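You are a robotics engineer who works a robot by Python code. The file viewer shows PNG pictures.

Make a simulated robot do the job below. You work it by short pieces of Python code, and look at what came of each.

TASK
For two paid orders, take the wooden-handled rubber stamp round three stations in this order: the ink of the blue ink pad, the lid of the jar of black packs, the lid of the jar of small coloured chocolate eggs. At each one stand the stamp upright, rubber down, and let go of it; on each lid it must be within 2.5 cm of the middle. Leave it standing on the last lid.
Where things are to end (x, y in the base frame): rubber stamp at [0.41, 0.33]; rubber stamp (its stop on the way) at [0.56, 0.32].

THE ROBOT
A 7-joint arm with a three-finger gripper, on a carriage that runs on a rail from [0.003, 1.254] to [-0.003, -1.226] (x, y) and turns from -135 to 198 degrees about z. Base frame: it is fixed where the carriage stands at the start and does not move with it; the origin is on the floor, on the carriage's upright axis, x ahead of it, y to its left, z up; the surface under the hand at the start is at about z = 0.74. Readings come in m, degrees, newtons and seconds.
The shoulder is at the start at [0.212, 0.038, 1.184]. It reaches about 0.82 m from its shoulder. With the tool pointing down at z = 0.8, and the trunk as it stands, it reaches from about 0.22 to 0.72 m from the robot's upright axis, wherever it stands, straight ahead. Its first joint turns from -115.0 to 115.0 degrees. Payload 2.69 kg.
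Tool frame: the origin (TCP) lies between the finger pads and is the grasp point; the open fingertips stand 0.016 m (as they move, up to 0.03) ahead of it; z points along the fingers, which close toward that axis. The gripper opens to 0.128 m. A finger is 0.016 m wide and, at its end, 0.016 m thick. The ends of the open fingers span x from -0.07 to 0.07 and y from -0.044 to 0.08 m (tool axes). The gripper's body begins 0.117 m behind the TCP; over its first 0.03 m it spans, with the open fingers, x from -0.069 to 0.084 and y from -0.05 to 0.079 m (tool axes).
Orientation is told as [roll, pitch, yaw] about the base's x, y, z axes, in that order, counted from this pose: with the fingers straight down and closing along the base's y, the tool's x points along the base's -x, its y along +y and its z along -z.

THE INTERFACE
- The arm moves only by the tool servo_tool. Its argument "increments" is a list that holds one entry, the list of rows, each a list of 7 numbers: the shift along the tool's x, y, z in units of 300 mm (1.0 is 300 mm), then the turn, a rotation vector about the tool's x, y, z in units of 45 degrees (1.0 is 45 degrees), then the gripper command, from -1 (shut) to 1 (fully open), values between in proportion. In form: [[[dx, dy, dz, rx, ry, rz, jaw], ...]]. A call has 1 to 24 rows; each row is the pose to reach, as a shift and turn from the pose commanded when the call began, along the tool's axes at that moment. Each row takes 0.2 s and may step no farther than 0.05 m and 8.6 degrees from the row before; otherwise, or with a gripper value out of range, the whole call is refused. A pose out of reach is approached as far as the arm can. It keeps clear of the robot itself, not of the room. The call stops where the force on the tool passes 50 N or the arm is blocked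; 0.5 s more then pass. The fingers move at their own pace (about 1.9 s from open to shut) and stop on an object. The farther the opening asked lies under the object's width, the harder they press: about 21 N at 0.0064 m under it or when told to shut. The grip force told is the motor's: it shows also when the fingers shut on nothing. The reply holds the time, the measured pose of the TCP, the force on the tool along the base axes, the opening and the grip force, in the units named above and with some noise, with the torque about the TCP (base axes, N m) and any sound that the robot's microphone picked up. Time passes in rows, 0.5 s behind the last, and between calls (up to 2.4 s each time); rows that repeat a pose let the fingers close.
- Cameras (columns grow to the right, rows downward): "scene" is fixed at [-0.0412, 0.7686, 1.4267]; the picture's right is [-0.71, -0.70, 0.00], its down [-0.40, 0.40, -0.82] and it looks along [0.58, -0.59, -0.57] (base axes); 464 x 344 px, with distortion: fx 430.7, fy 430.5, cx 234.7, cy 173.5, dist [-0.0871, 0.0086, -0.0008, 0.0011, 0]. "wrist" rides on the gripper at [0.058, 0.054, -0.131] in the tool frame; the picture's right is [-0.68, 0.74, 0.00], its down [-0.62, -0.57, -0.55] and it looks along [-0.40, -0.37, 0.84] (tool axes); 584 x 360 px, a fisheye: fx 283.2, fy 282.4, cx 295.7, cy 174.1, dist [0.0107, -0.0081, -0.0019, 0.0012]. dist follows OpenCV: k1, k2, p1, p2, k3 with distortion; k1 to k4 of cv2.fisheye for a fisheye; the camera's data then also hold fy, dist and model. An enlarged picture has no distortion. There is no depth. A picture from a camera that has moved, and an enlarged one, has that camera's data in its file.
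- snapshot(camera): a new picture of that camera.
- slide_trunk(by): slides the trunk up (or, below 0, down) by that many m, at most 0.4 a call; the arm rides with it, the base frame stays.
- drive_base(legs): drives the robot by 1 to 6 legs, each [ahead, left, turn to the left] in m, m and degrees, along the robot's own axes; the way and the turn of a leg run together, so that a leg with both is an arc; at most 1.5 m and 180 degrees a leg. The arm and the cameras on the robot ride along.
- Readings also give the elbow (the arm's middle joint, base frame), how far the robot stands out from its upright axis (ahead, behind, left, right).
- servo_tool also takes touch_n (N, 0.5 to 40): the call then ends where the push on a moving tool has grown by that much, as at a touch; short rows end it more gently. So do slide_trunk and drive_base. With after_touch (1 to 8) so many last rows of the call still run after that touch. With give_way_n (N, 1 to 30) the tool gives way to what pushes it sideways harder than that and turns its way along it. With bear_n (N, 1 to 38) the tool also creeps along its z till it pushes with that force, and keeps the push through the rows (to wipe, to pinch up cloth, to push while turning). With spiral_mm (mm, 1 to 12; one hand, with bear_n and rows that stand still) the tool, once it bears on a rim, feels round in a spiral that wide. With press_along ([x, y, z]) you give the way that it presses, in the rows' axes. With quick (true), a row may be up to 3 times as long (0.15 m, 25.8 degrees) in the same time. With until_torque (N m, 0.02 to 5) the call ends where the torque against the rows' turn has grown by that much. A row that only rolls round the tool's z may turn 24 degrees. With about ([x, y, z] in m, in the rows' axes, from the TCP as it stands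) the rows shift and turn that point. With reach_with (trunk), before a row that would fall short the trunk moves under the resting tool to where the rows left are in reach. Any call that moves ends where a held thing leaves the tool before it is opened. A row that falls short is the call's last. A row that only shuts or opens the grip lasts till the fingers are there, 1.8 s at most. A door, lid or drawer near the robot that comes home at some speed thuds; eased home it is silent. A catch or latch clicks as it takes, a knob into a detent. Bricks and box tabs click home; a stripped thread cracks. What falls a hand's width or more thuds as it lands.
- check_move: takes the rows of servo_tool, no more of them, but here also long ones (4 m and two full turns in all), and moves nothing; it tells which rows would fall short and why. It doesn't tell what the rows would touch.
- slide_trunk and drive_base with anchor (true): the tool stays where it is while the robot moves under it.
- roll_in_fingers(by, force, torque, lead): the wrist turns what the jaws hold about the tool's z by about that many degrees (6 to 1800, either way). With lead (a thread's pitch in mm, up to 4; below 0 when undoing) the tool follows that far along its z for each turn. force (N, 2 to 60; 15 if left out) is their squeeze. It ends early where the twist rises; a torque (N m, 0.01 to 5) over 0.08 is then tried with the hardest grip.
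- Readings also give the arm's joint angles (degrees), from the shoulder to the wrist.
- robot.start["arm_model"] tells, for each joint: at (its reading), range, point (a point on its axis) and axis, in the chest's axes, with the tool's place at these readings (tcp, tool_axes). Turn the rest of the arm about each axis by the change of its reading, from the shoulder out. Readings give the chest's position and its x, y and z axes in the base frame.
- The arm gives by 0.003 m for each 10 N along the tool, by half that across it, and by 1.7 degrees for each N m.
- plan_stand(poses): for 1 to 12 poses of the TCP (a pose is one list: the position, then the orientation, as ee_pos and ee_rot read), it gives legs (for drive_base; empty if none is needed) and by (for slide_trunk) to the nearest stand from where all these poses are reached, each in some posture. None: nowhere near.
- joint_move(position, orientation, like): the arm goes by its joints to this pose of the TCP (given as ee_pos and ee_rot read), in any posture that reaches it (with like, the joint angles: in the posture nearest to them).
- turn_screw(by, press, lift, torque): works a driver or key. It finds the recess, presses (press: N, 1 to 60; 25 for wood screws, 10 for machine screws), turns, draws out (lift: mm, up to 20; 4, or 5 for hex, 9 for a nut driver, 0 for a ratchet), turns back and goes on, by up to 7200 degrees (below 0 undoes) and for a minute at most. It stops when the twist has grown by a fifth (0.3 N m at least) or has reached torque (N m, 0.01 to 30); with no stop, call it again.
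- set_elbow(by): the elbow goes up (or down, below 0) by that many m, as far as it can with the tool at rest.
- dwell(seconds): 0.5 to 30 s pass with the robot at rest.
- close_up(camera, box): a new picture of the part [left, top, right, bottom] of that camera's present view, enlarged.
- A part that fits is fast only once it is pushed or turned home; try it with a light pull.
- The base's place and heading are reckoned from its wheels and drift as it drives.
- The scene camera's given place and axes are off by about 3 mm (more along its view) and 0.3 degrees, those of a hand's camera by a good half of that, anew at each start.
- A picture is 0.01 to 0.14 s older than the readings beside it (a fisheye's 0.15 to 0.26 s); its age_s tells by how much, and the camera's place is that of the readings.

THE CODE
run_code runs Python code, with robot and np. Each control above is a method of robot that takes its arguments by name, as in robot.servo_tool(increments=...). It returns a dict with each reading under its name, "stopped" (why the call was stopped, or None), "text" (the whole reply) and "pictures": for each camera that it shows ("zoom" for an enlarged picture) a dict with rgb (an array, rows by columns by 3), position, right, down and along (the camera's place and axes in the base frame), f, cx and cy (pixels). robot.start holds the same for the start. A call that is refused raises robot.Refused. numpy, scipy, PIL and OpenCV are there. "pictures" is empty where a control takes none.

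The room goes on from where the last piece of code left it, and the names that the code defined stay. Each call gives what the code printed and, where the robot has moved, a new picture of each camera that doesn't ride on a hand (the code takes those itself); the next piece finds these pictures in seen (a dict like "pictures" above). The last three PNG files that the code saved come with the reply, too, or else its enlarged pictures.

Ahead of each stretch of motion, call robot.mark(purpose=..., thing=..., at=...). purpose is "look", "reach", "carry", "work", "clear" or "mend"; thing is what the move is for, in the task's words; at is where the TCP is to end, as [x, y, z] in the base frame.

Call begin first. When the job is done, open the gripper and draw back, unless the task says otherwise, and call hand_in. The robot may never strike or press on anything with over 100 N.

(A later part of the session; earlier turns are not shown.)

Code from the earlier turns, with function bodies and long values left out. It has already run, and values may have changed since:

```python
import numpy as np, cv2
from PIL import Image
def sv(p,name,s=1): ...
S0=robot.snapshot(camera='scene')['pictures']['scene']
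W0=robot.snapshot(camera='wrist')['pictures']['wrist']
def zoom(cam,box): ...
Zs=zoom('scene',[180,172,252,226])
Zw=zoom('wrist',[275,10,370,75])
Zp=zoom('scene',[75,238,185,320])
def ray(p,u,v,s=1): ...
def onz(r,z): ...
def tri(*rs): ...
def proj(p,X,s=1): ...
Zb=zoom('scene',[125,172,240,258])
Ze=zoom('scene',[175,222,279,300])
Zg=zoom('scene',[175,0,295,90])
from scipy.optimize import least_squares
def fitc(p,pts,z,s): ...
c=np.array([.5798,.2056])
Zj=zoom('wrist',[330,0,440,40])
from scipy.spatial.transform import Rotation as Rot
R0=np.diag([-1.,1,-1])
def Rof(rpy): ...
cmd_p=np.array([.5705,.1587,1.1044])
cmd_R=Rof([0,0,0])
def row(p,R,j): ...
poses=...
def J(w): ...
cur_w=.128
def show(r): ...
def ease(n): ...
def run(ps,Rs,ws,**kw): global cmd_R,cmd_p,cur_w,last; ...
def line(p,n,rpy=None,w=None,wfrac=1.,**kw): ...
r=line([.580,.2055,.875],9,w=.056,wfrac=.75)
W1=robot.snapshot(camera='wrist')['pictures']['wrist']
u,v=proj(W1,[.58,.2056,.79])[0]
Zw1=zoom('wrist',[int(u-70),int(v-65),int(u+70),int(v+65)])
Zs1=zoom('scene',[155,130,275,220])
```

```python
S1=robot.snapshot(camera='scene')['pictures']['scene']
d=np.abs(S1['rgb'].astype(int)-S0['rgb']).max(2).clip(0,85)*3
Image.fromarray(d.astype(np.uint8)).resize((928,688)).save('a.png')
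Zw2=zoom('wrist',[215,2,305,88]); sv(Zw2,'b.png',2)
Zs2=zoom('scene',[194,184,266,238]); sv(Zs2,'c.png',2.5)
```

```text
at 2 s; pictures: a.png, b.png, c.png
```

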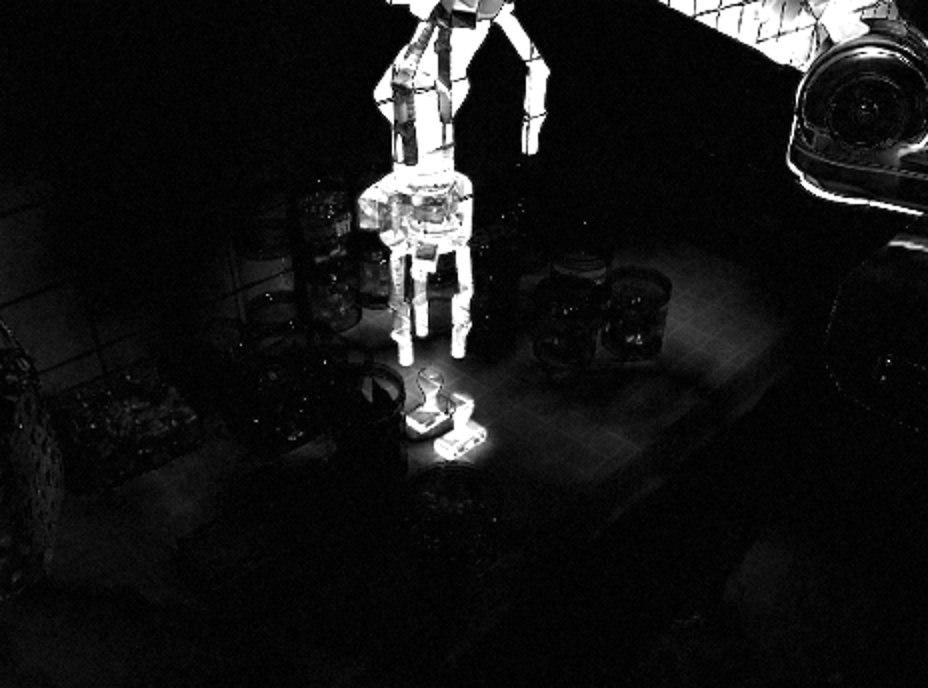

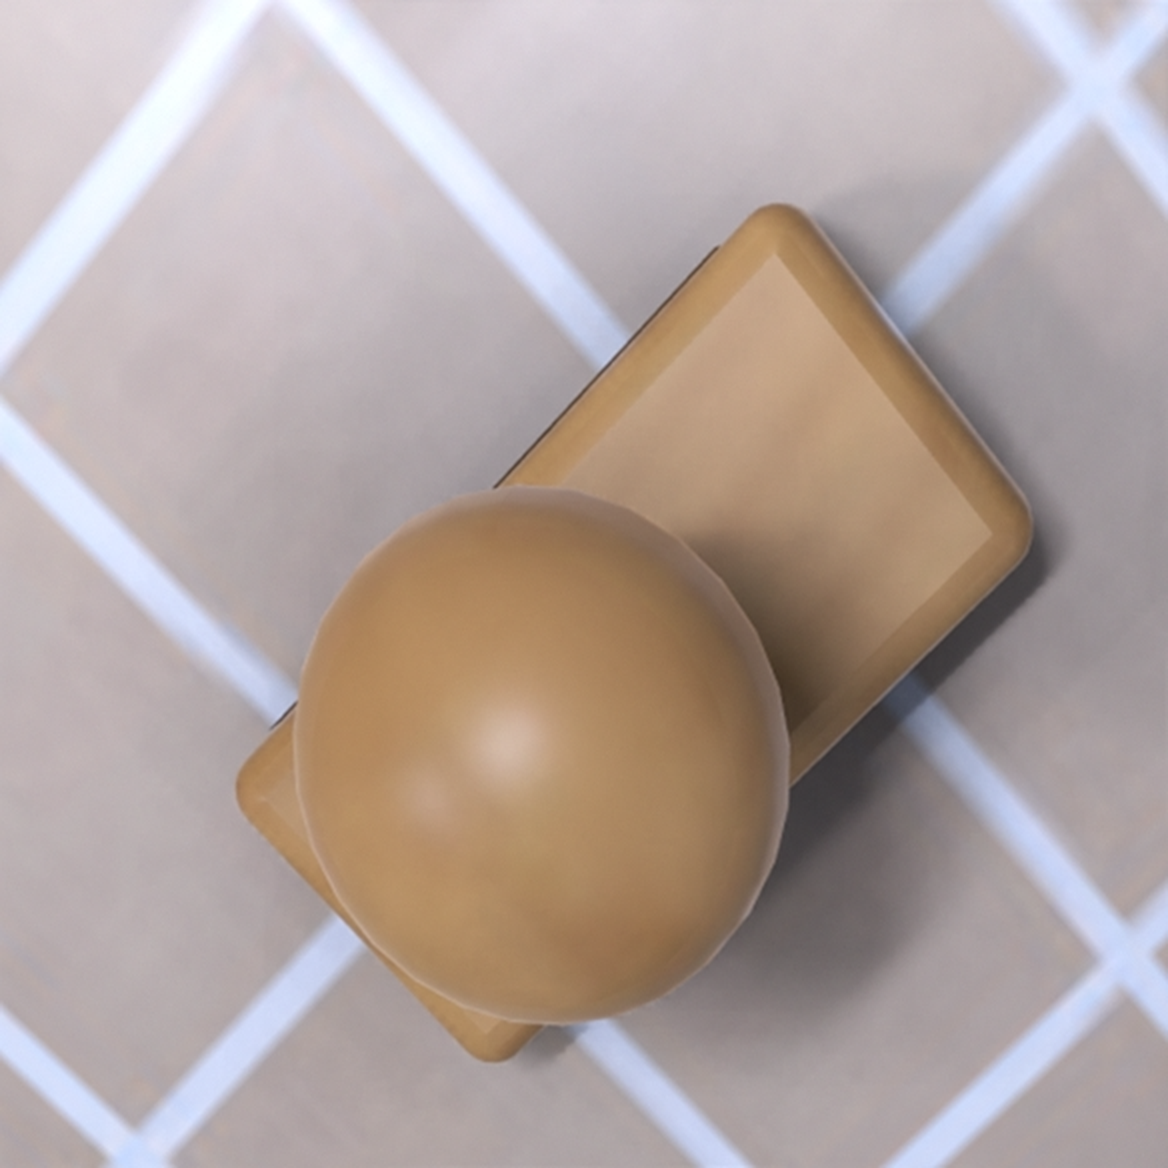

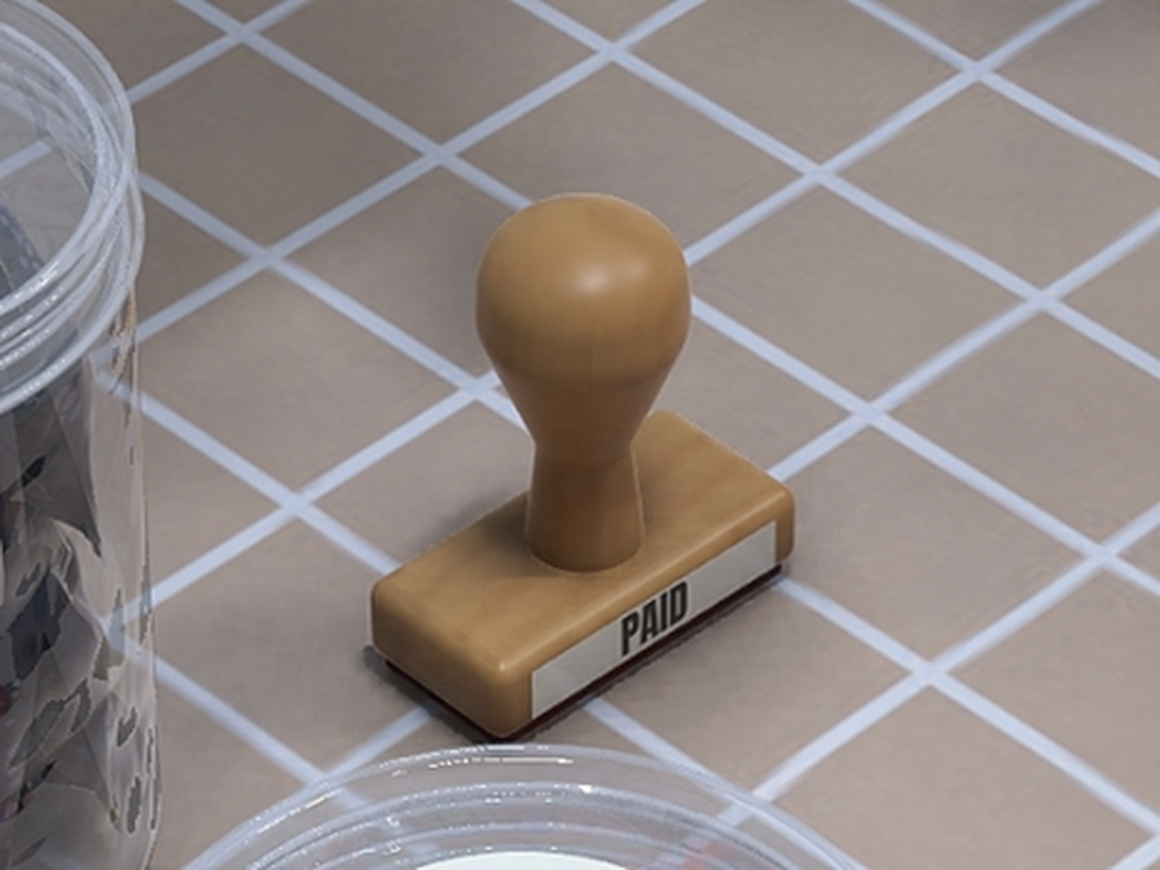

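```python
print('knob',tri(ray(Zs2,584,298,2.5),ray(Zw2,543,760,2)))
for a,b in [((500,665),(778,235)),((790,492),(255,793)),((664,412),(490,1045)),((375,587),(1010,530))]:
    print('corner',tri(ray(Zs2,*a,2.5),ray(Zw2,*b,2)))
T=[]
for a,b in [((467,493),(686,205)),((543,353),(618,370)),((717,452),(484,247))]:
    t=tri(ray(Zs1,*a,2.5),ray(W1,*b,2)); print('tip',t); T.append(t[0])
print(np.mean(T,0), Zw2['position'])
print('black lid by wrist',[fitc(W1,[(712,10),(735,72),(790,128),(870,157),(950,140),(1005,85),(1022,20)],z,2) for z in (.86,.866)])
```

```text
knob (array([0.524 , 0.2122, 0.798 ]), [0.002323904501888385, 0.002323904501888372])
corner (array([0.5119, 0.2424, 0.7538]), [0.002509333830638407, 0.0025093338306383804])
corner (array([0.5102, 0.1826, 0.7512]), [0.0026252570743113476, 0.0026252570743113663])
corner (array([0.5369, 0.1823, 0.7516]), [0.002287510158499571, 0.0022875101584994458])
corner (array([0.538 , 0.2422, 0.7531]), [0.002148611038729893, 0.0021486110387296913])
tip (array([0.5805, 0.2426, 0.8481]), [0.00125821506012624, 0.0012582150601260231])
tip (array([0.6125, 0.1877, 0.8474]), [0.001075293226816005, 0.001075293226816236])
tip (array([0.5497, 0.1879, 0.8473]), [0.0008871039564608282, 0.0008871039564609047])
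[0.5809 0.2061 0.8476] [0.5227 0.2584 1.0085]
black lid by wrist [(array([0.5624, 0.3283, 0.0502]), np.float64(0.0005471829313600102)), (array([0.5608, 0.3255, 0.0482]), np.float64(0.0005250745300671225))]
at 2 s; pictures: none, as the robot has not moved
```

```python
for z in (.798,.801,.804):
    print(z,onz(ray(Zs2,584,298,2.5),z),onz(ray(Zw2,543,760,2),z),'old',onz(ray(Zs,567,283,2.5),z),onz(ray(Zw,574,671,2),z))
for i in range(3):
    q=robot.snapshot(camera='wrist'); w=q['pictures']['wrist']; print(w['position'],w['along'],w['right'],q.get('ee_pos'),q.get('ee_rot'))
print(W1['position'],W1['along'])
# same grid crossings
print('A',onz(ray(Zw2,1097,90,2),.74),onz(ray(Zw,388,135,2),.74))
for a in [(1097,90),(1125,955),(135,1160),(278,-8)]: print(onz(ray(Zw2,*a,2),.74))
print()
for a in [(947,53),(682,313),(449,540),(703,795),(495,966),(929,1020),(300,1132)]: print(onz(ray(Zw1,*a,2),.74))
print()
for a in [(388,135),(179,354),(830,197),(1033,496),(816,701),(607,890),(418,1060),(207,826),(1000,948),(797,1112)]: print(onz(ray(Zw,*a,2),.74))
print()
for a in [(295,503),(474,389),(268,259),(441,154),(871,412),(927,672),(1042,299),(1103,555),(819,173)]: print(onz(ray(Zs2,*a,2.5),.74))
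```

```text
0.798 [0.5229 0.2101 0.798 ] [0.5254 0.2141 0.798 ] old [0.5854 0.1998 0.798 ] [0.5812 0.2059 0.798 ]
0.801 [0.5202 0.2127 0.801 ] [0.5254 0.2147 0.801 ] old [0.5824 0.2026 0.801 ] [0.5807 0.2059 0.801 ]
0.804 [0.5175 0.2154 0.804 ] [0.5253 0.2154 0.804 ] old [0.5794 0.2053 0.804 ] [0.5802 0.206  0.804 ]
[0.5227 0.2584 1.0085] [ 0.4048 -0.3672 -0.8375] [0.6763 0.7366 0.004 ] None None
[0.5227 0.2584 1.0085] [ 0.4048 -0.3672 -0.8375] [0.6763 0.7366 0.004 ] None None
[0.5227 0.2584 1.0085] [ 0.4048 -0.3672 -0.8375] [0.6763 0.7366 0.004 ] None None
[0.5227 0.2584 1.0085] [ 0.4048 -0.3672 -0.8375]
A [0.5229 0.2681 0.74  ] [0.5218 0.2284 0.74  ]
[0.5229 0.2681 0.74  ]
[0.5717 0.228  0.74  ]
[0.5237 0.1492 0.74  ]
[0.4766 0.2267 0.74  ]

[0.5711 0.2684 0.74  ]
[0.5719 0.2281 0.74  ]
[0.5725 0.1885 0.74  ]
[0.6204 0.1892 0.74  ]
[0.6201 0.1504 0.74  ]
[0.6688 0.1902 0.74  ]
[0.6206 0.1096 0.74  ]

[0.5218 0.2284 0.74  ]
[0.5212 0.1897 0.74  ]
[0.5684 0.2685 0.74  ]
[0.6176 0.2683 0.74  ]
[0.618  0.2291 0.74  ]
[0.6175 0.1894 0.74  ]
[0.617  0.1514 0.74  ]
[0.5691 0.1503 0.74  ]
[0.6656 0.2291 0.74  ]
[0.6642 0.1908 0.74  ]

[0.5708 0.2254 0.74  ]
[0.5711 0.1869 0.74  ]
[0.6183 0.187  0.74  ]
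[0.6186 0.1481 0.74  ]
[0.5228 0.1473 0.74  ]
[0.4752 0.186  0.74  ]
[0.5227 0.1075 0.74  ]
[0.4742 0.1476 0.74  ]
[0.5708 0.1084 0.74  ]
at 2 s; pictures: none, as the robot has not moved
```

```python
print(onz(ray(Zs1,728,700,2.5),.804),onz(ray(Zw1,247,168,2),.804),Zs1['age_s'],Zw1['age_s'],Zs2['age_s'],Zw2['age_s'])
r=robot.dwell(seconds=.5); show(r)
Zw3=zoom('wrist',[205,0,300,88]); sv(Zw3,'b.png',2)
Zs3=zoom('scene',[194,184,266,238]); sv(Zs3,'c.png',2.5)
print(Zw3['position'],Zw3['along'],Zw3['age_s'],Zs3['age_s'])
```

```text
[0.5176 0.2153 0.804 ] [0.5252 0.2153 0.804 ] 0.103 0.212 0.103 0.212
{'stopped': None, 'clock': 2.9, 'ee_pos': [0.5797, 0.2061, 0.8756], 'ee_rot': [0.3, 0.0, 0.0], 'ft_force': [0.0, -0.2, 0.1], 'wrist_torque': [0.0, 0.0, 0.03], 'gripper_width': 0.0555, 'finger_force': 0.1, 'joint angles': [-18.1, -4.6, 55.0, 95.2, -8.2, 34.4, 13.4], 'robot x, y, heading': [0.0035, -0.0012, -0.1]}
[0.5227 0.2581 1.0086] [ 0.4052 -0.367  -0.8374] 0.221 0.078
at 3 s; pictures: scene, b.png, c.png
```

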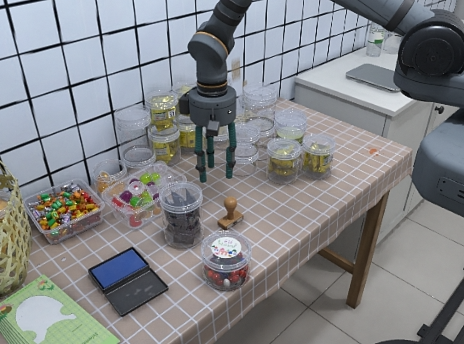

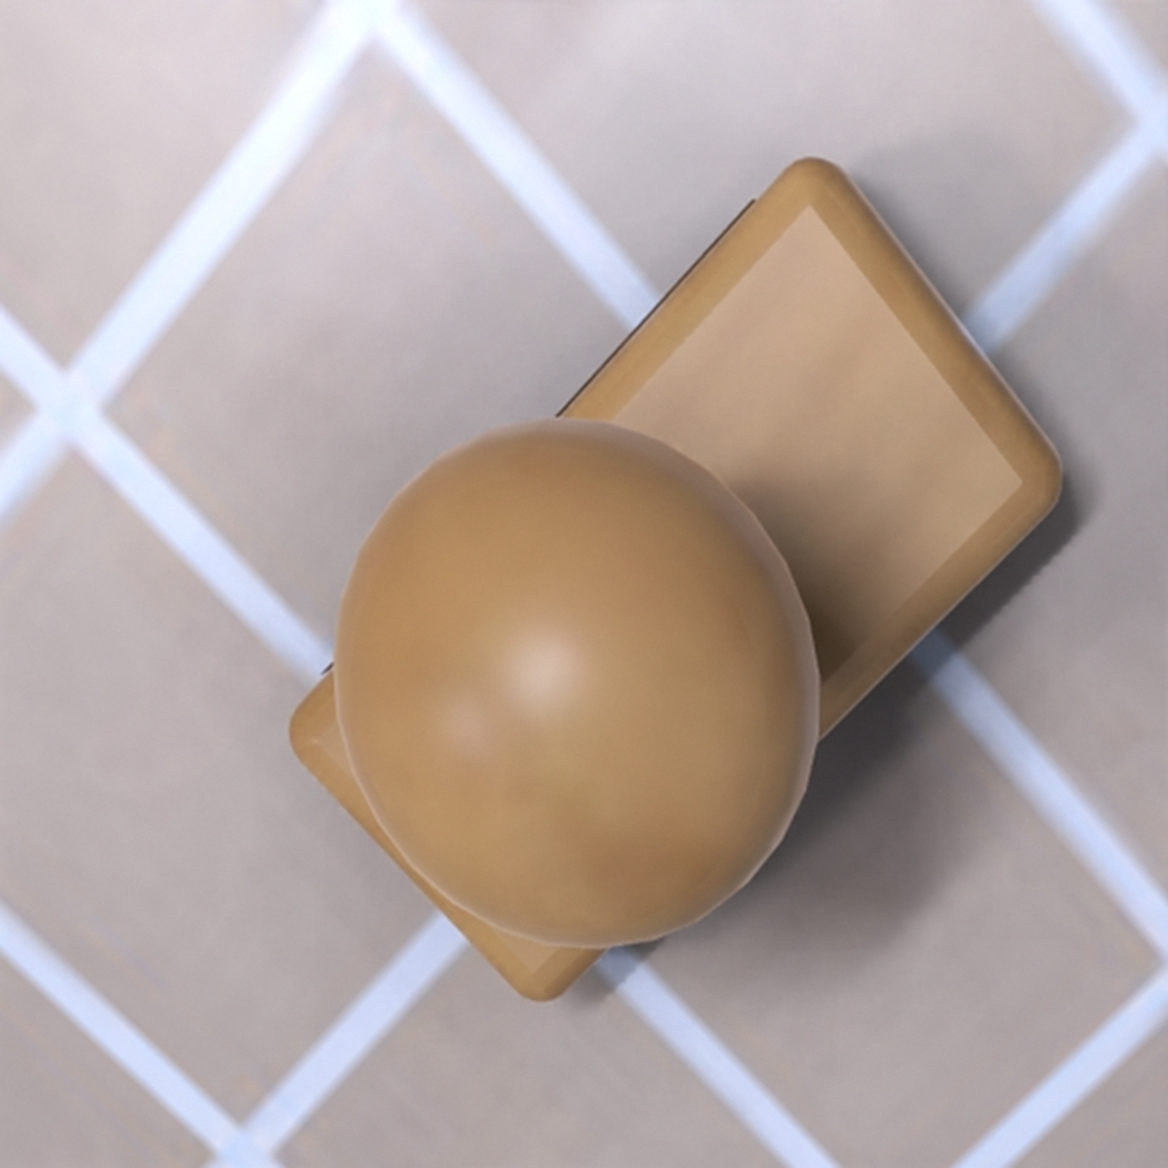

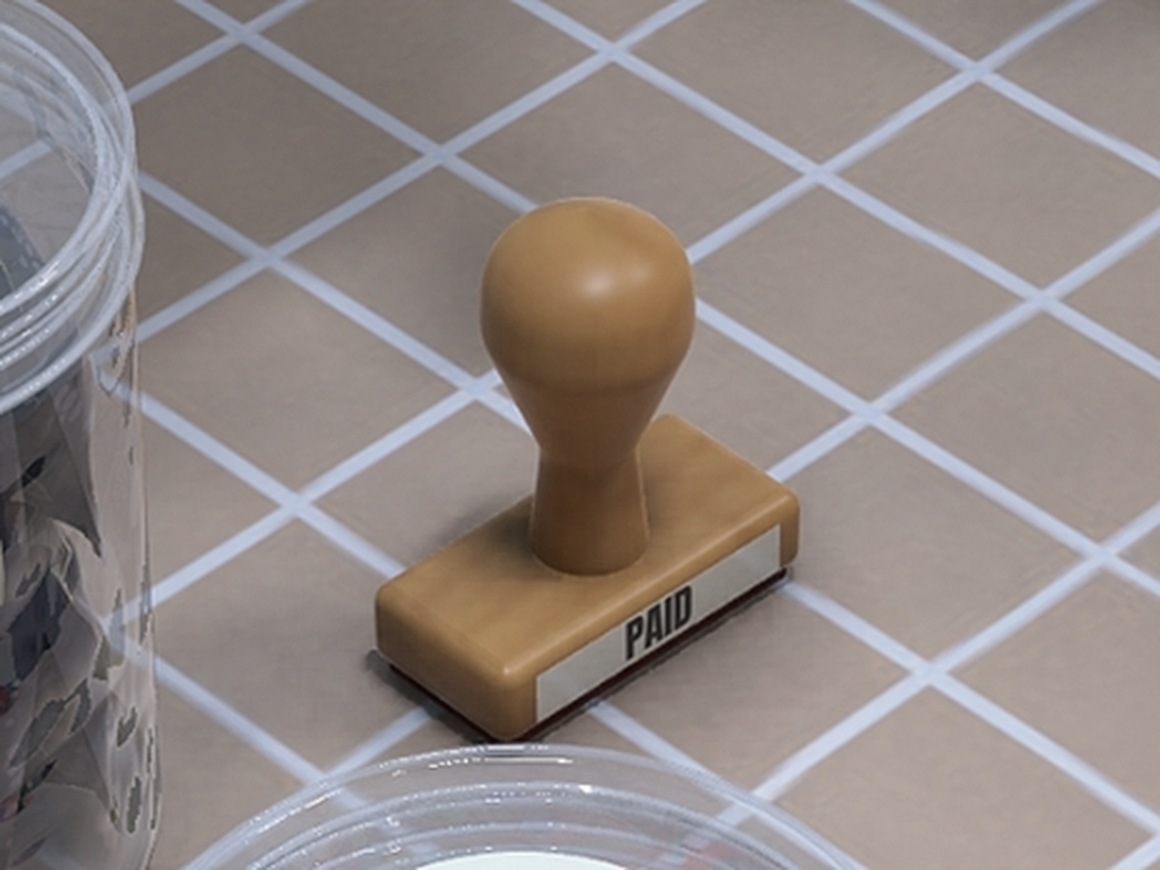

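```python
print('knob',tri(ray(Zs3,588,302,2.5),ray(Zw3,577,684,2)))
print(onz(ray(Zs3,588,302,2.5),.803),onz(ray(Zw3,577,684,2),.803))
for a in [(72,408),(243,1152),(376,8)]: print(onz(ray(Zw3,*a,2),.74))
P=np.array([onz(ray(Zw3,*a,2),.758) for a in [(812,205),(1022,483),(535,975),(312,741)]]);print(P,P.mean(0))
```

```text
knob (array([0.5182, 0.2153, 0.8025]), [0.0009778220250533938, 0.000977822025053491])
[0.5174 0.2148 0.803 ] [0.5188 0.2162 0.803 ]
[0.4752 0.1879 0.74  ]
[0.5231 0.1494 0.74  ]
[0.475  0.2277 0.74  ]
[[0.5081 0.2446 0.758 ]
 [0.5321 0.2436 0.758 ]
 [0.5307 0.1872 0.758 ]
 [0.506  0.1877 0.758 ]] [0.5192 0.2158 0.758 ]
at 3 s; pictures: none, as the robot has not moved
```

```python
def rounded(pts,rad):
    pts=[np.array(p,float) for p in pts]; out=[pts[0]]
    rad=np.broadcast_to(rad,(len(pts)-2,))
    for i in range(1,len(pts)-1):
        a,b,c=pts[i-1:i+2]; la,lc=np.linalg.norm(a-b),np.linalg.norm(c-b)
        ra=min(rad[i-1],la*(1 if i==1 else .5)); rc=min(rad[i-1],lc*(1 if i==len(pts)-2 else .5))
        p0=b+(a-b)/la*ra; p2=b+(c-b)/lc*rc
        for t in np.linspace(0,1,20): out.append((1-t)**2*p0+2*t*(1-t)*b+t*t*p2)
    out.append(pts[-1]); return np.array(out)
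def sample(pts,n,rad):
    C=rounded([cmd_p]+list(pts),rad); L=np.r_[0,np.cumsum(np.linalg.norm(np.diff(C,axis=0),axis=1))]
    s=ease(n); return np.stack([np.interp(s*L[-1],L,C[:,k]) for k in range(3)],1),s
def path(pts,n,rad=.03,rpy=None,w=None,**kw):
    ps,s=sample(pts,n,rad)
    R=cmd_R if rpy is None else Rof(rpy); rv=Rot.from_matrix(cmd_R.T@R).as_rotvec()
    w=cur_w if w is None else w
    return run(list(ps),[cmd_R@Rot.from_rotvec(rv*a).as_matrix() for a in s],[cur_w+(w-cur_w)*a for a in s],**kw)
robot.mark(purpose='reach',thing='rubber stamp',at=[.5185,.2152,.811])
r=path([[.5185,.2152,.868],[.5185,.2152,.811]],8,rad=.025)
KB=[225,70,365,200]
Zw4=zoom('wrist',KB); sv(Zw4,'b.png',1.5)
Zs4=zoom('scene',[180,165,280,240]); sv(Zs4,'c.png',2)
print(proj(Zw4,[*r['ee_pos'][:2],.803],1.5))
```

```text
{'stopped': None, 'clock': 5.0, 'ee_pos': [0.5192, 0.2161, 0.8117], 'ee_rot': [0.0, 0.3, 0.0], 'ft_force': [0.5, -0.3, 0.7], 'wrist_torque': [0.02, -0.02, 0.0], 'gripper_width': 0.0555, 'finger_force': 0.0, 'joint angles': [-21.2, -5.7, 61.1, 107.1, -3.3, 13.8, 23.2], 'robot x, y, heading': [0.0035, -0.0012, -0.1]}
[[474.794  581.0072]]
at 5 s; pictures: scene, b.png, c.png
```

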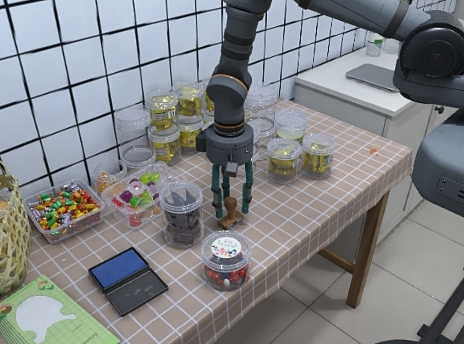

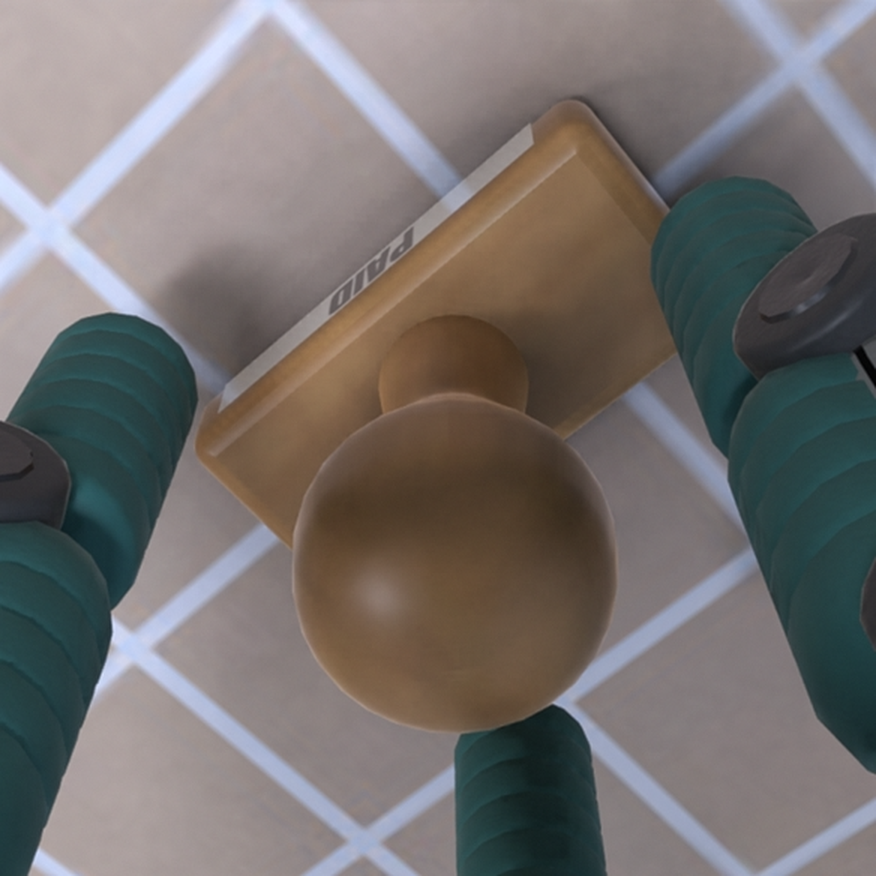

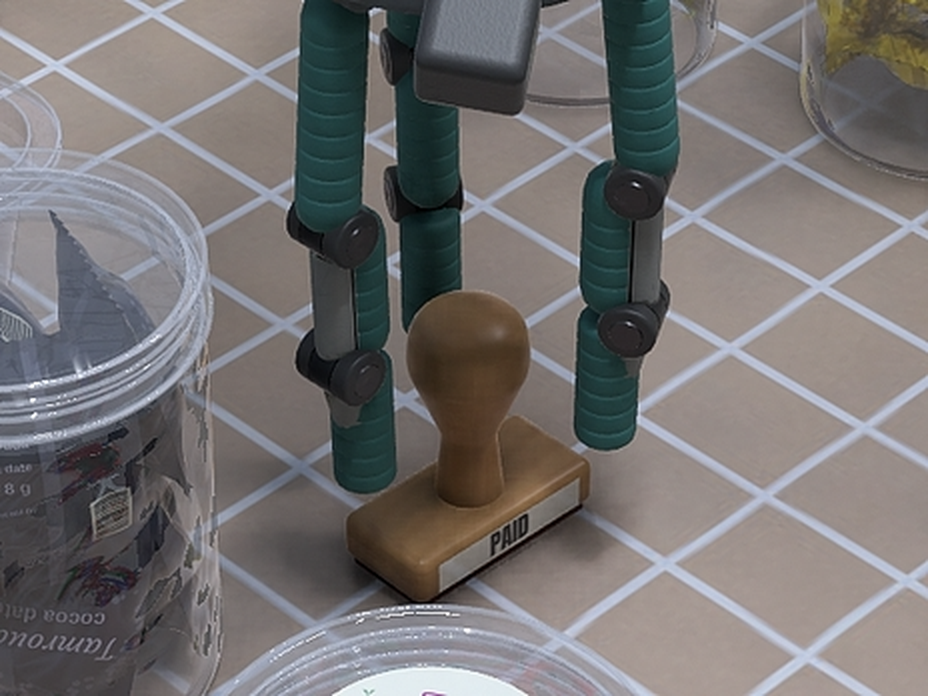

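```python
p=np.array([.5175,.2150,.811])
r=run([p]*4,[cmd_R]*4,[.040,.028,.02,.02])
Zw5=zoom('wrist',KB); sv(Zw5,'b.png',1.5)
Zs5=zoom('scene',[180,165,280,240]); sv(Zs5,'c.png',2)
```

```text
{'stopped': None, 'clock': 6.4, 'ee_pos': [0.5175, 0.2161, 0.8123], 'ee_rot': [0.0, 0.3, 0.0], 'ft_force': [0.1, -0.2, 0.2], 'wrist_torque': [0.01, -0.01, 0.03], 'gripper_width': 0.0302, 'finger_force': 18.9, 'joint angles': [-21.2, -5.8, 61.1, 107.2, -3.2, 13.7, 23.3], 'robot x, y, heading': [0.0035, -0.0012, -0.1]}
at 6 s; pictures: scene, b.png, c.png
```

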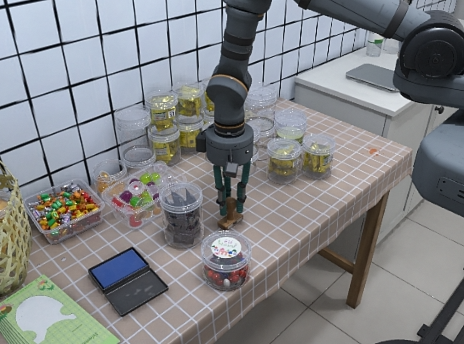

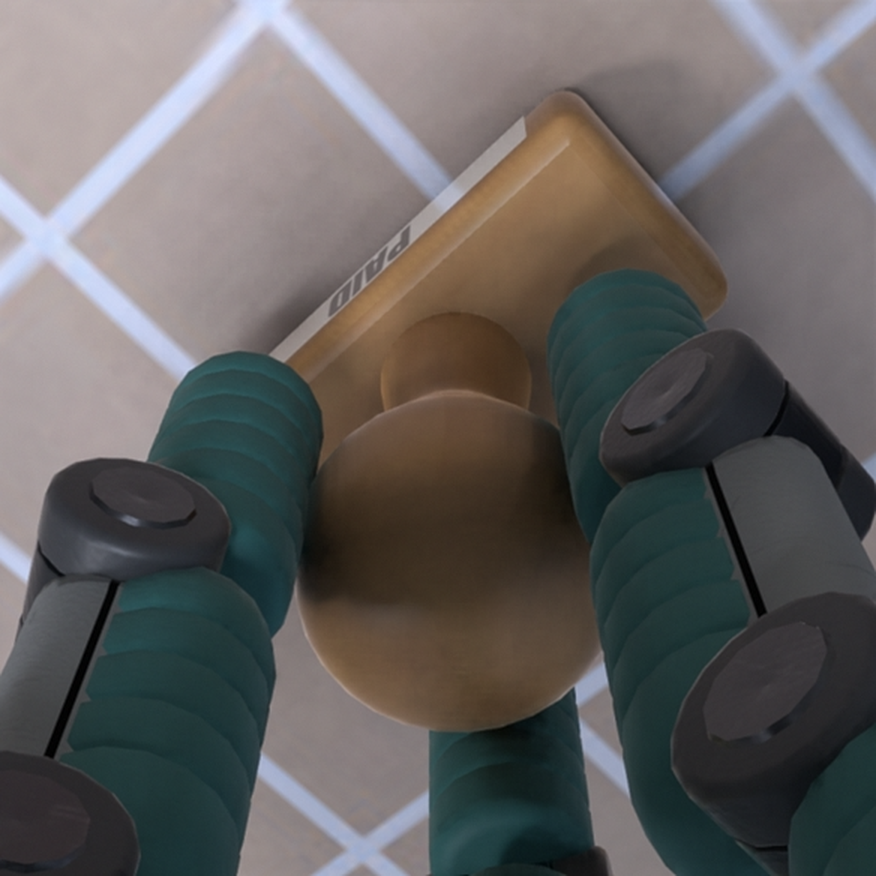

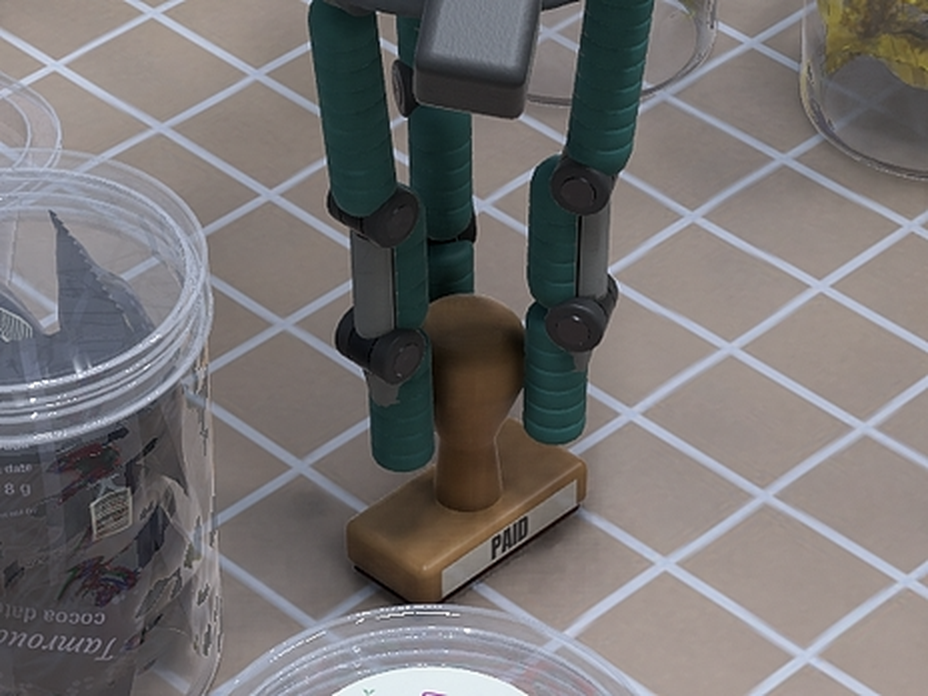

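```python
robot.mark(purpose='carry',thing='rubber stamp to the ink of the blue ink pad',at=[.573,.493,.825])
r=path([[.5175,.215,.86],[.573,.215,.975]],8,rad=.04,rpy=[0,0,-6])
Zw6=zoom('wrist',KB); sv(Zw6,'b.png',1.5)
u,v=proj(S0,[.573,.215,.95])[0]
Zs6=zoom('scene',[int(u-50),int(v-37),int(u+50),int(v+38)]); sv(Zs6,'c.png',2)
```

```text
{'stopped': None, 'clock': 8.3, 'ee_pos': [0.572, 0.2138, 0.9756], 'ee_rot': [0.1, -0.1, -5.7], 'ft_force': [0.2, -0.4, -0.7], 'wrist_torque': [-0.03, 0.0, -0.01], 'gripper_width': 0.0302, 'finger_force': 19.7, 'joint angles': [-19.2, -4.7, 40.3, 96.1, -13.2, 50.7, 16.2], 'robot x, y, heading': [0.0035, -0.0012, -0.1]}
at 8 s; pictures: scene, b.png, c.png
```

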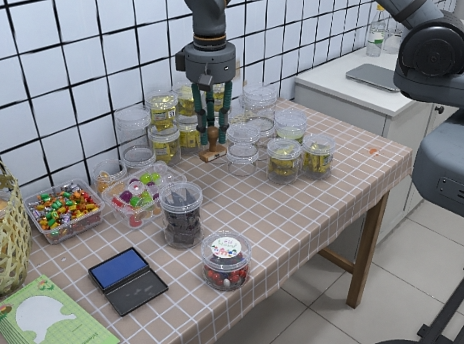

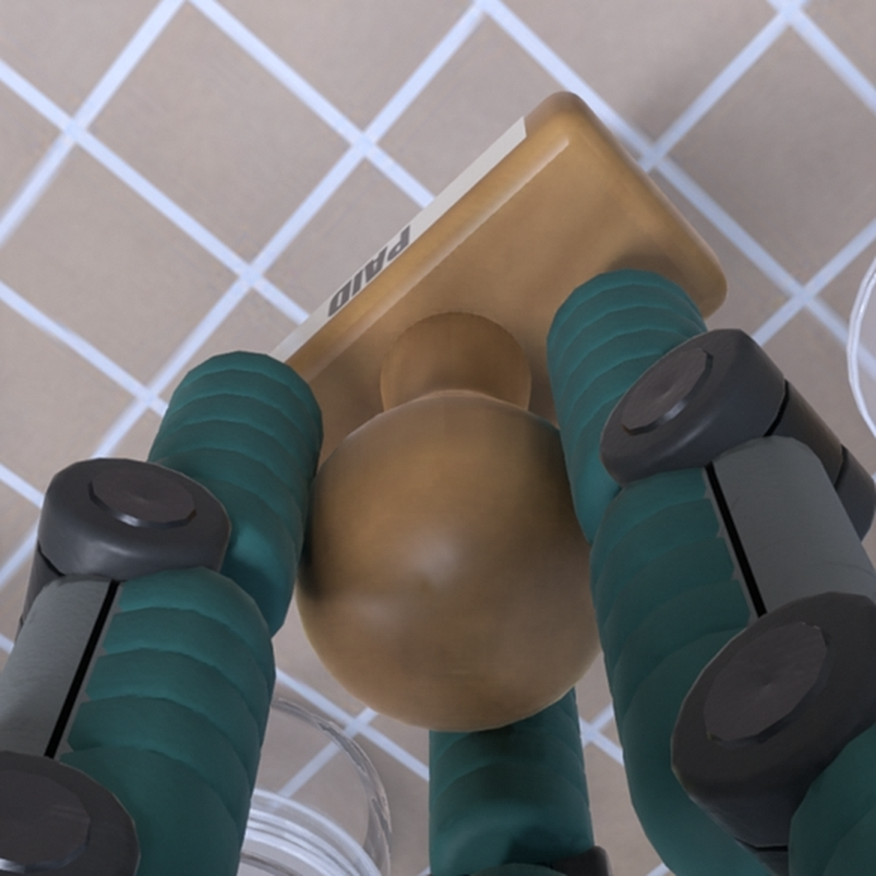

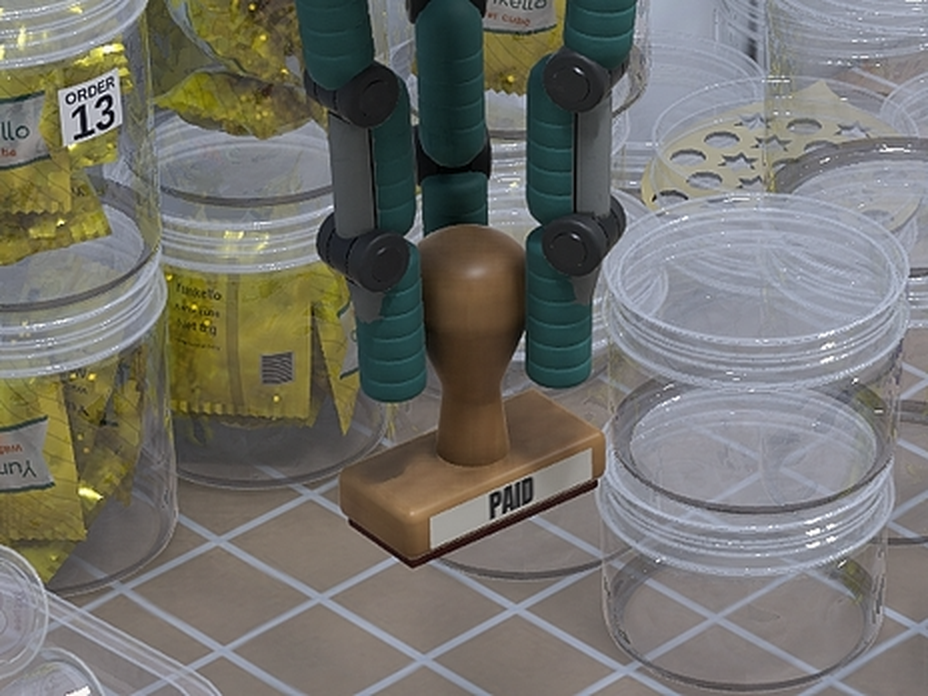

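```python
before=r
r=robot.drive_base(legs=[[0,.278,0]]); show(r); print(r['text'])
W2=robot.snapshot(camera='wrist')['pictures']['wrist']; sv(W2,'a.png',2)
Zw7=zoom('wrist',[225,20,365,150]); sv(Zw7,'b.png',2)
u,v=proj(S0,[.573,.493,.94])[0]
Zs7=zoom('scene',[int(u-50),int(v-37),int(u+50),int(v+38)]); sv(Zs7,'c.png',2)
```

```text
{'stopped': None, 'clock': 10.6, 'ee_pos': [0.5741, 0.4902, 0.9746], 'ee_rot': [0.1, -0.1, -6.2], 'ft_force': [0.1, 0.1, 0.2], 'wrist_torque': [-0.02, -0.05, 0.02], 'gripper_width': 0.0302, 'finger_force': 18.9, 'joint angles': [-19.2, -4.7, 40.4, 96.2, -13.1, 50.5, 16.6], 'robot x, y, heading': [0.0024, 0.2747, -0.1]}
clock: 10.6
ee_pos: [0.5741, 0.4902, 0.9746]
ee_rot: [0.1, -0.1, -6.2]
ft_force: [0.1, 0.1, 0.2]
wrist_torque: [-0.02, -0.05, 0.02]
gripper_width: 0.0302
finger_force: 18.9
joint angles: [-19.2, -4.7, 40.4, 96.2, -13.1, 50.5, 16.6]
elbow: [0.4062, 0.4151, 1.4001]
trunk travel left (down, up): [-0.821, 0.169]
robot x, y, heading: [0.0024, 0.2747, -0.1]
stands out: [0.644, 0.219, 1.187, 1.713]
chest position: [0.0007, 0.2773, 1.2037]
chest axes: [[1.0, -0.001, 0.0], [0.001, 1.0, -0.0005], [0.0, 0.0005, 1.0]]
at 11 s; pictures: scene, a.png, b.png, c.png
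```

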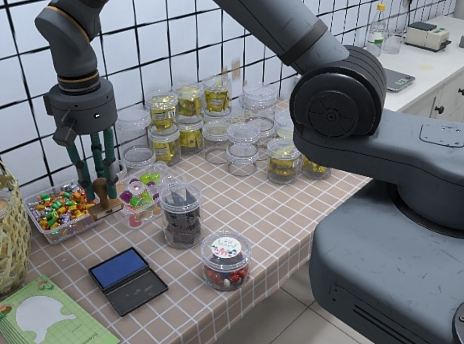

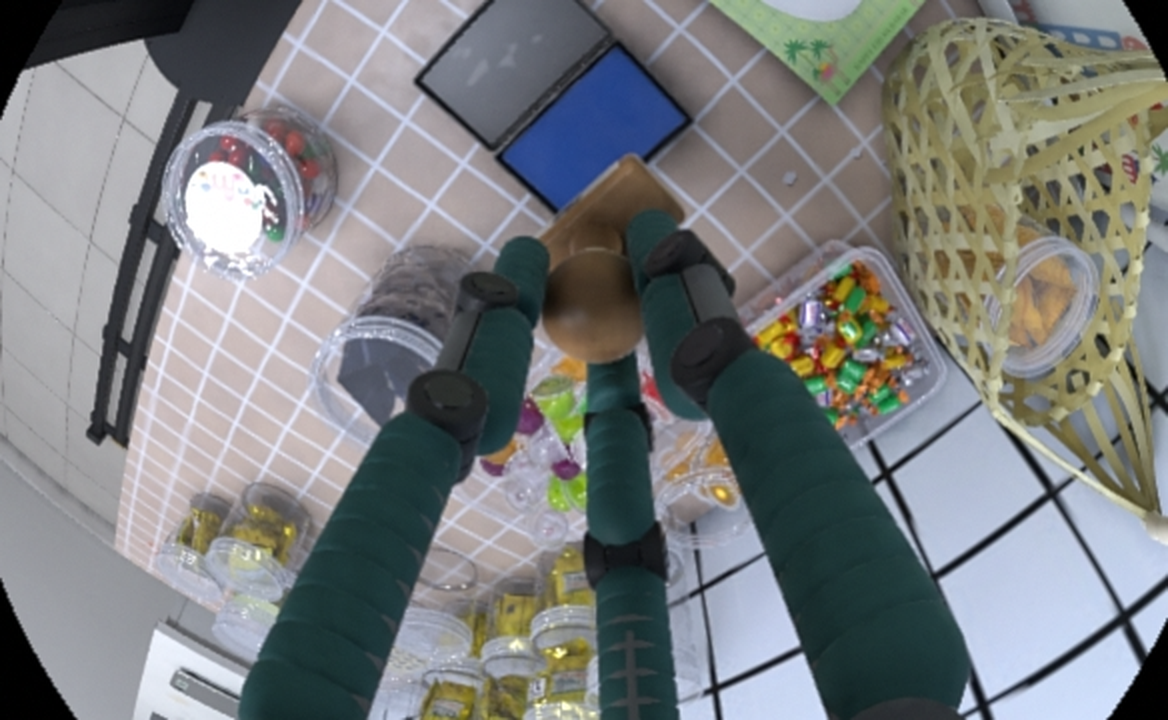

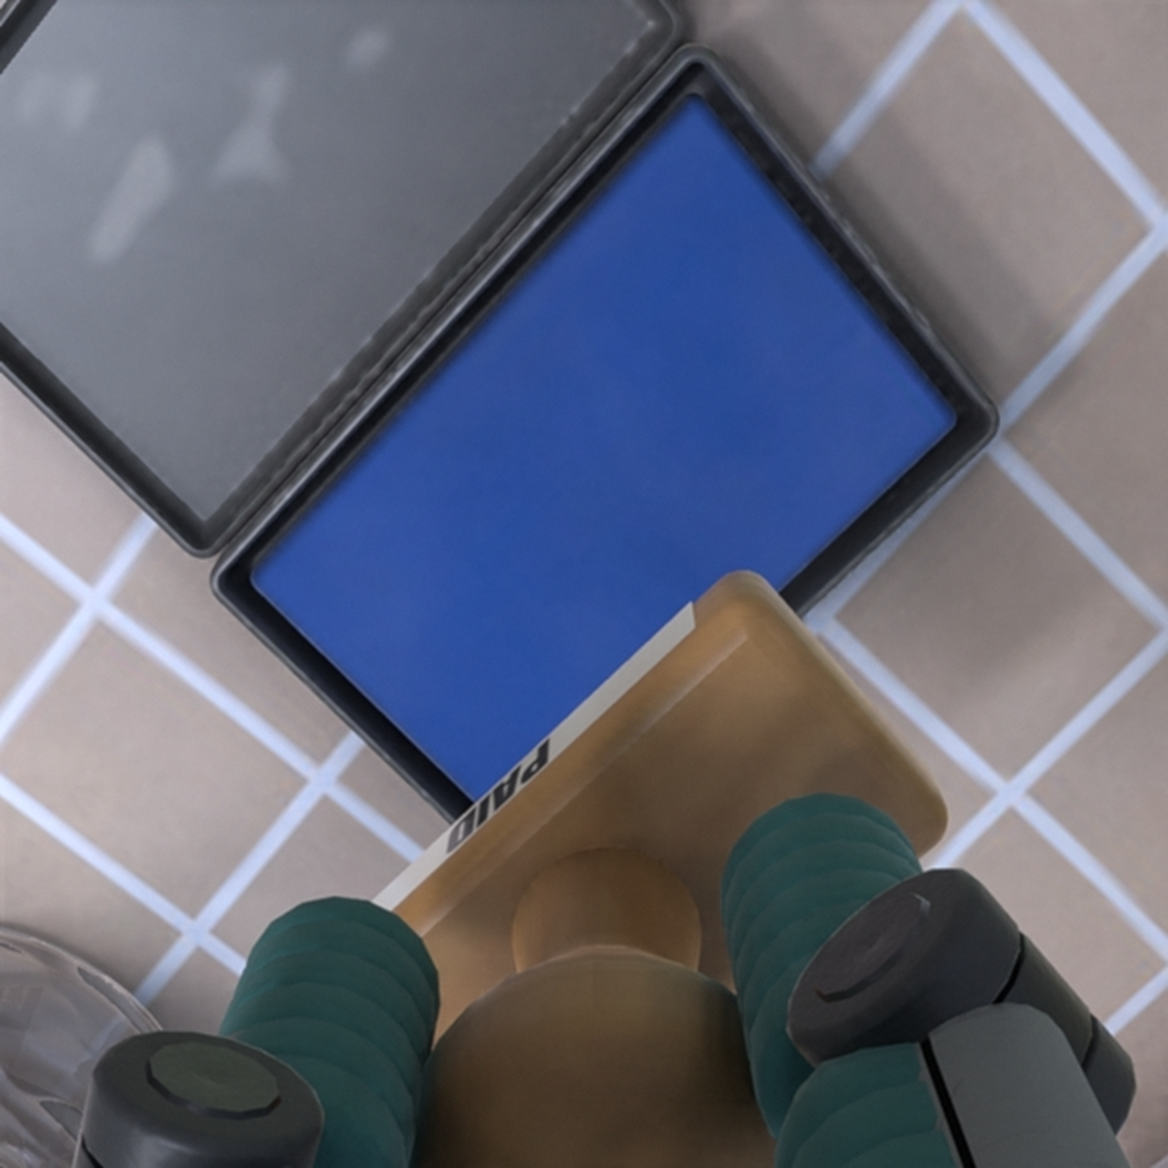

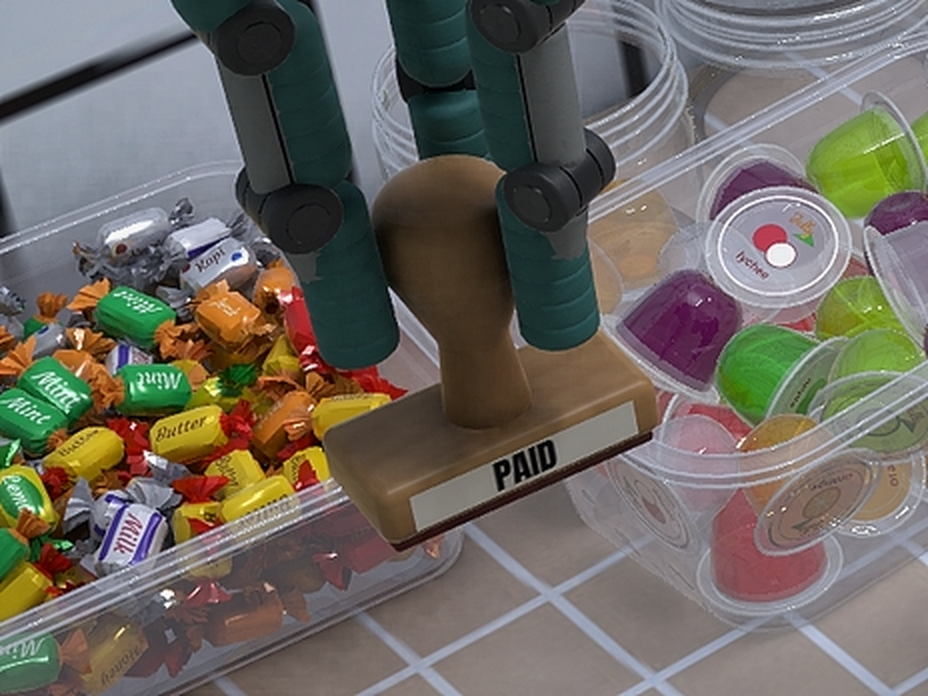

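```python
P=[]
for a,b in [((181,346),(958,420)),((759,278),(250,580)),((315,519),(695,95))]:
    t=tri(ray(Zp,*a,2.5),ray(Zw7,*b,2)); print(t,onz(ray(Zw7,*b,2),.753)); P.append(t[0])
print('centre',(P[0]+P[1])/2)
print('label corner',tri(ray(Zs7,410,499,2),ray(Zw7,695,627,2)), 'knob',tri(ray(Zs7,450,233,2),ray(W2,598,305,2)))
print('egg label',tri(ray(Ze,572,279,2.5),ray(W2,224,208,2)))
print(fitc(W2,[(163,190),(178,148),(225,128),(268,160),(285,210),(275,255),(240,279),(190,256)],.816,2))
```

```text
(array([0.6056, 0.5421, 0.7568]), [0.001553665047736112, 0.0015536650477361625]) [0.6071 0.5434 0.753 ]
(array([0.5369, 0.4491, 0.7565]), [0.0015448952580753342, 0.0015448952580753058]) [0.5374 0.4497 0.753 ]
(array([0.5448, 0.5474, 0.7591]), [0.0012973884435979737, 0.0012973884435980984]) [0.5456 0.5486 0.753 ]
centre [0.5712 0.4956 0.7566]
label corner (array([0.5618, 0.5188, 0.9196]), [0.0009861031562291944, 0.0009861031562291998]) knob (array([0.5746, 0.4927, 0.9657]), [0.0010765810183437652, 0.0010765810183436704])
egg label (array([0.4102, 0.3355, 0.8155]), [0.0015897994071437473, 0.0015897994071438293])
(array([0.408 , 0.3373, 0.0489]), np.float64(0.0015577510640410255))
at 11 s; pictures: none, as the robot has not moved
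```

```python
cmd_p=np.array([.5745,.4908,.975])
robot.mark(purpose='carry',thing='rubber stamp to the ink of the blue ink pad',at=[.573,.4955,.825])
r=line([.573,.4955,.834],7)
def touch(depth,step=.0015,tn=2.5):
    n=int(np.ceil(depth/step))
    return run([cmd_p-[0,0,step*(i+1)] for i in range(n)],[cmd_R]*n,[cur_w]*n,touch_n=tn)
r=touch(.018)
def looks(tag=''):
    p=np.array(last['ee_pos']); u,v=proj(S0,p-[0,0,.04])[0]
    a=zoom('wrist',[215,55,375,200]); sv(a,'b.png',1.5)
    b=zoom('scene',[int(u-52),int(v-39),int(u+52),int(v+39)]); sv(b,'c.png',2)
    return a,b
A1,B1=looks()
```

```text
{'stopped': None, 'clock': 12.5, 'ee_pos': [0.5731, 0.496, 0.836], 'ee_rot': [0.2, -0.2, -6.2], 'ft_force': [-0.4, 0.7, -0.2], 'wrist_torque': [0.01, 0.03, 0.01], 'gripper_width': 0.0302, 'finger_force': 19.6, 'joint angles': [-20.1, -4.2, 61.2, 93.8, -6.9, 28.7, 22.8], 'robot x, y, heading': [0.0024, 0.2751, -0.1]}
{'stopped': "stopped in row 8: the force on the tool changed by as much as was asked; the commanded pose now lies on the row's line, as far along as the tool got", 'clock': 14.7, 'ee_pos': [0.5726, 0.4962, 0.8256], 'ee_rot': [0.2, -0.1, -6.2], 'ft_force': [-0.7, 0.2, 0.5], 'wrist_torque': [-0.02, 0.02, -0.02], 'gripper_width': 0.0302, 'finger_force': 19.3, 'joint angles': [-20.2, -4.1, 62.9, 93.1, -6.7, 27.7, 23.1], 'robot x, y, heading': [0.0024, 0.2751, -0.1]}
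at 15 s; pictures: scene, b.png, c.png
```

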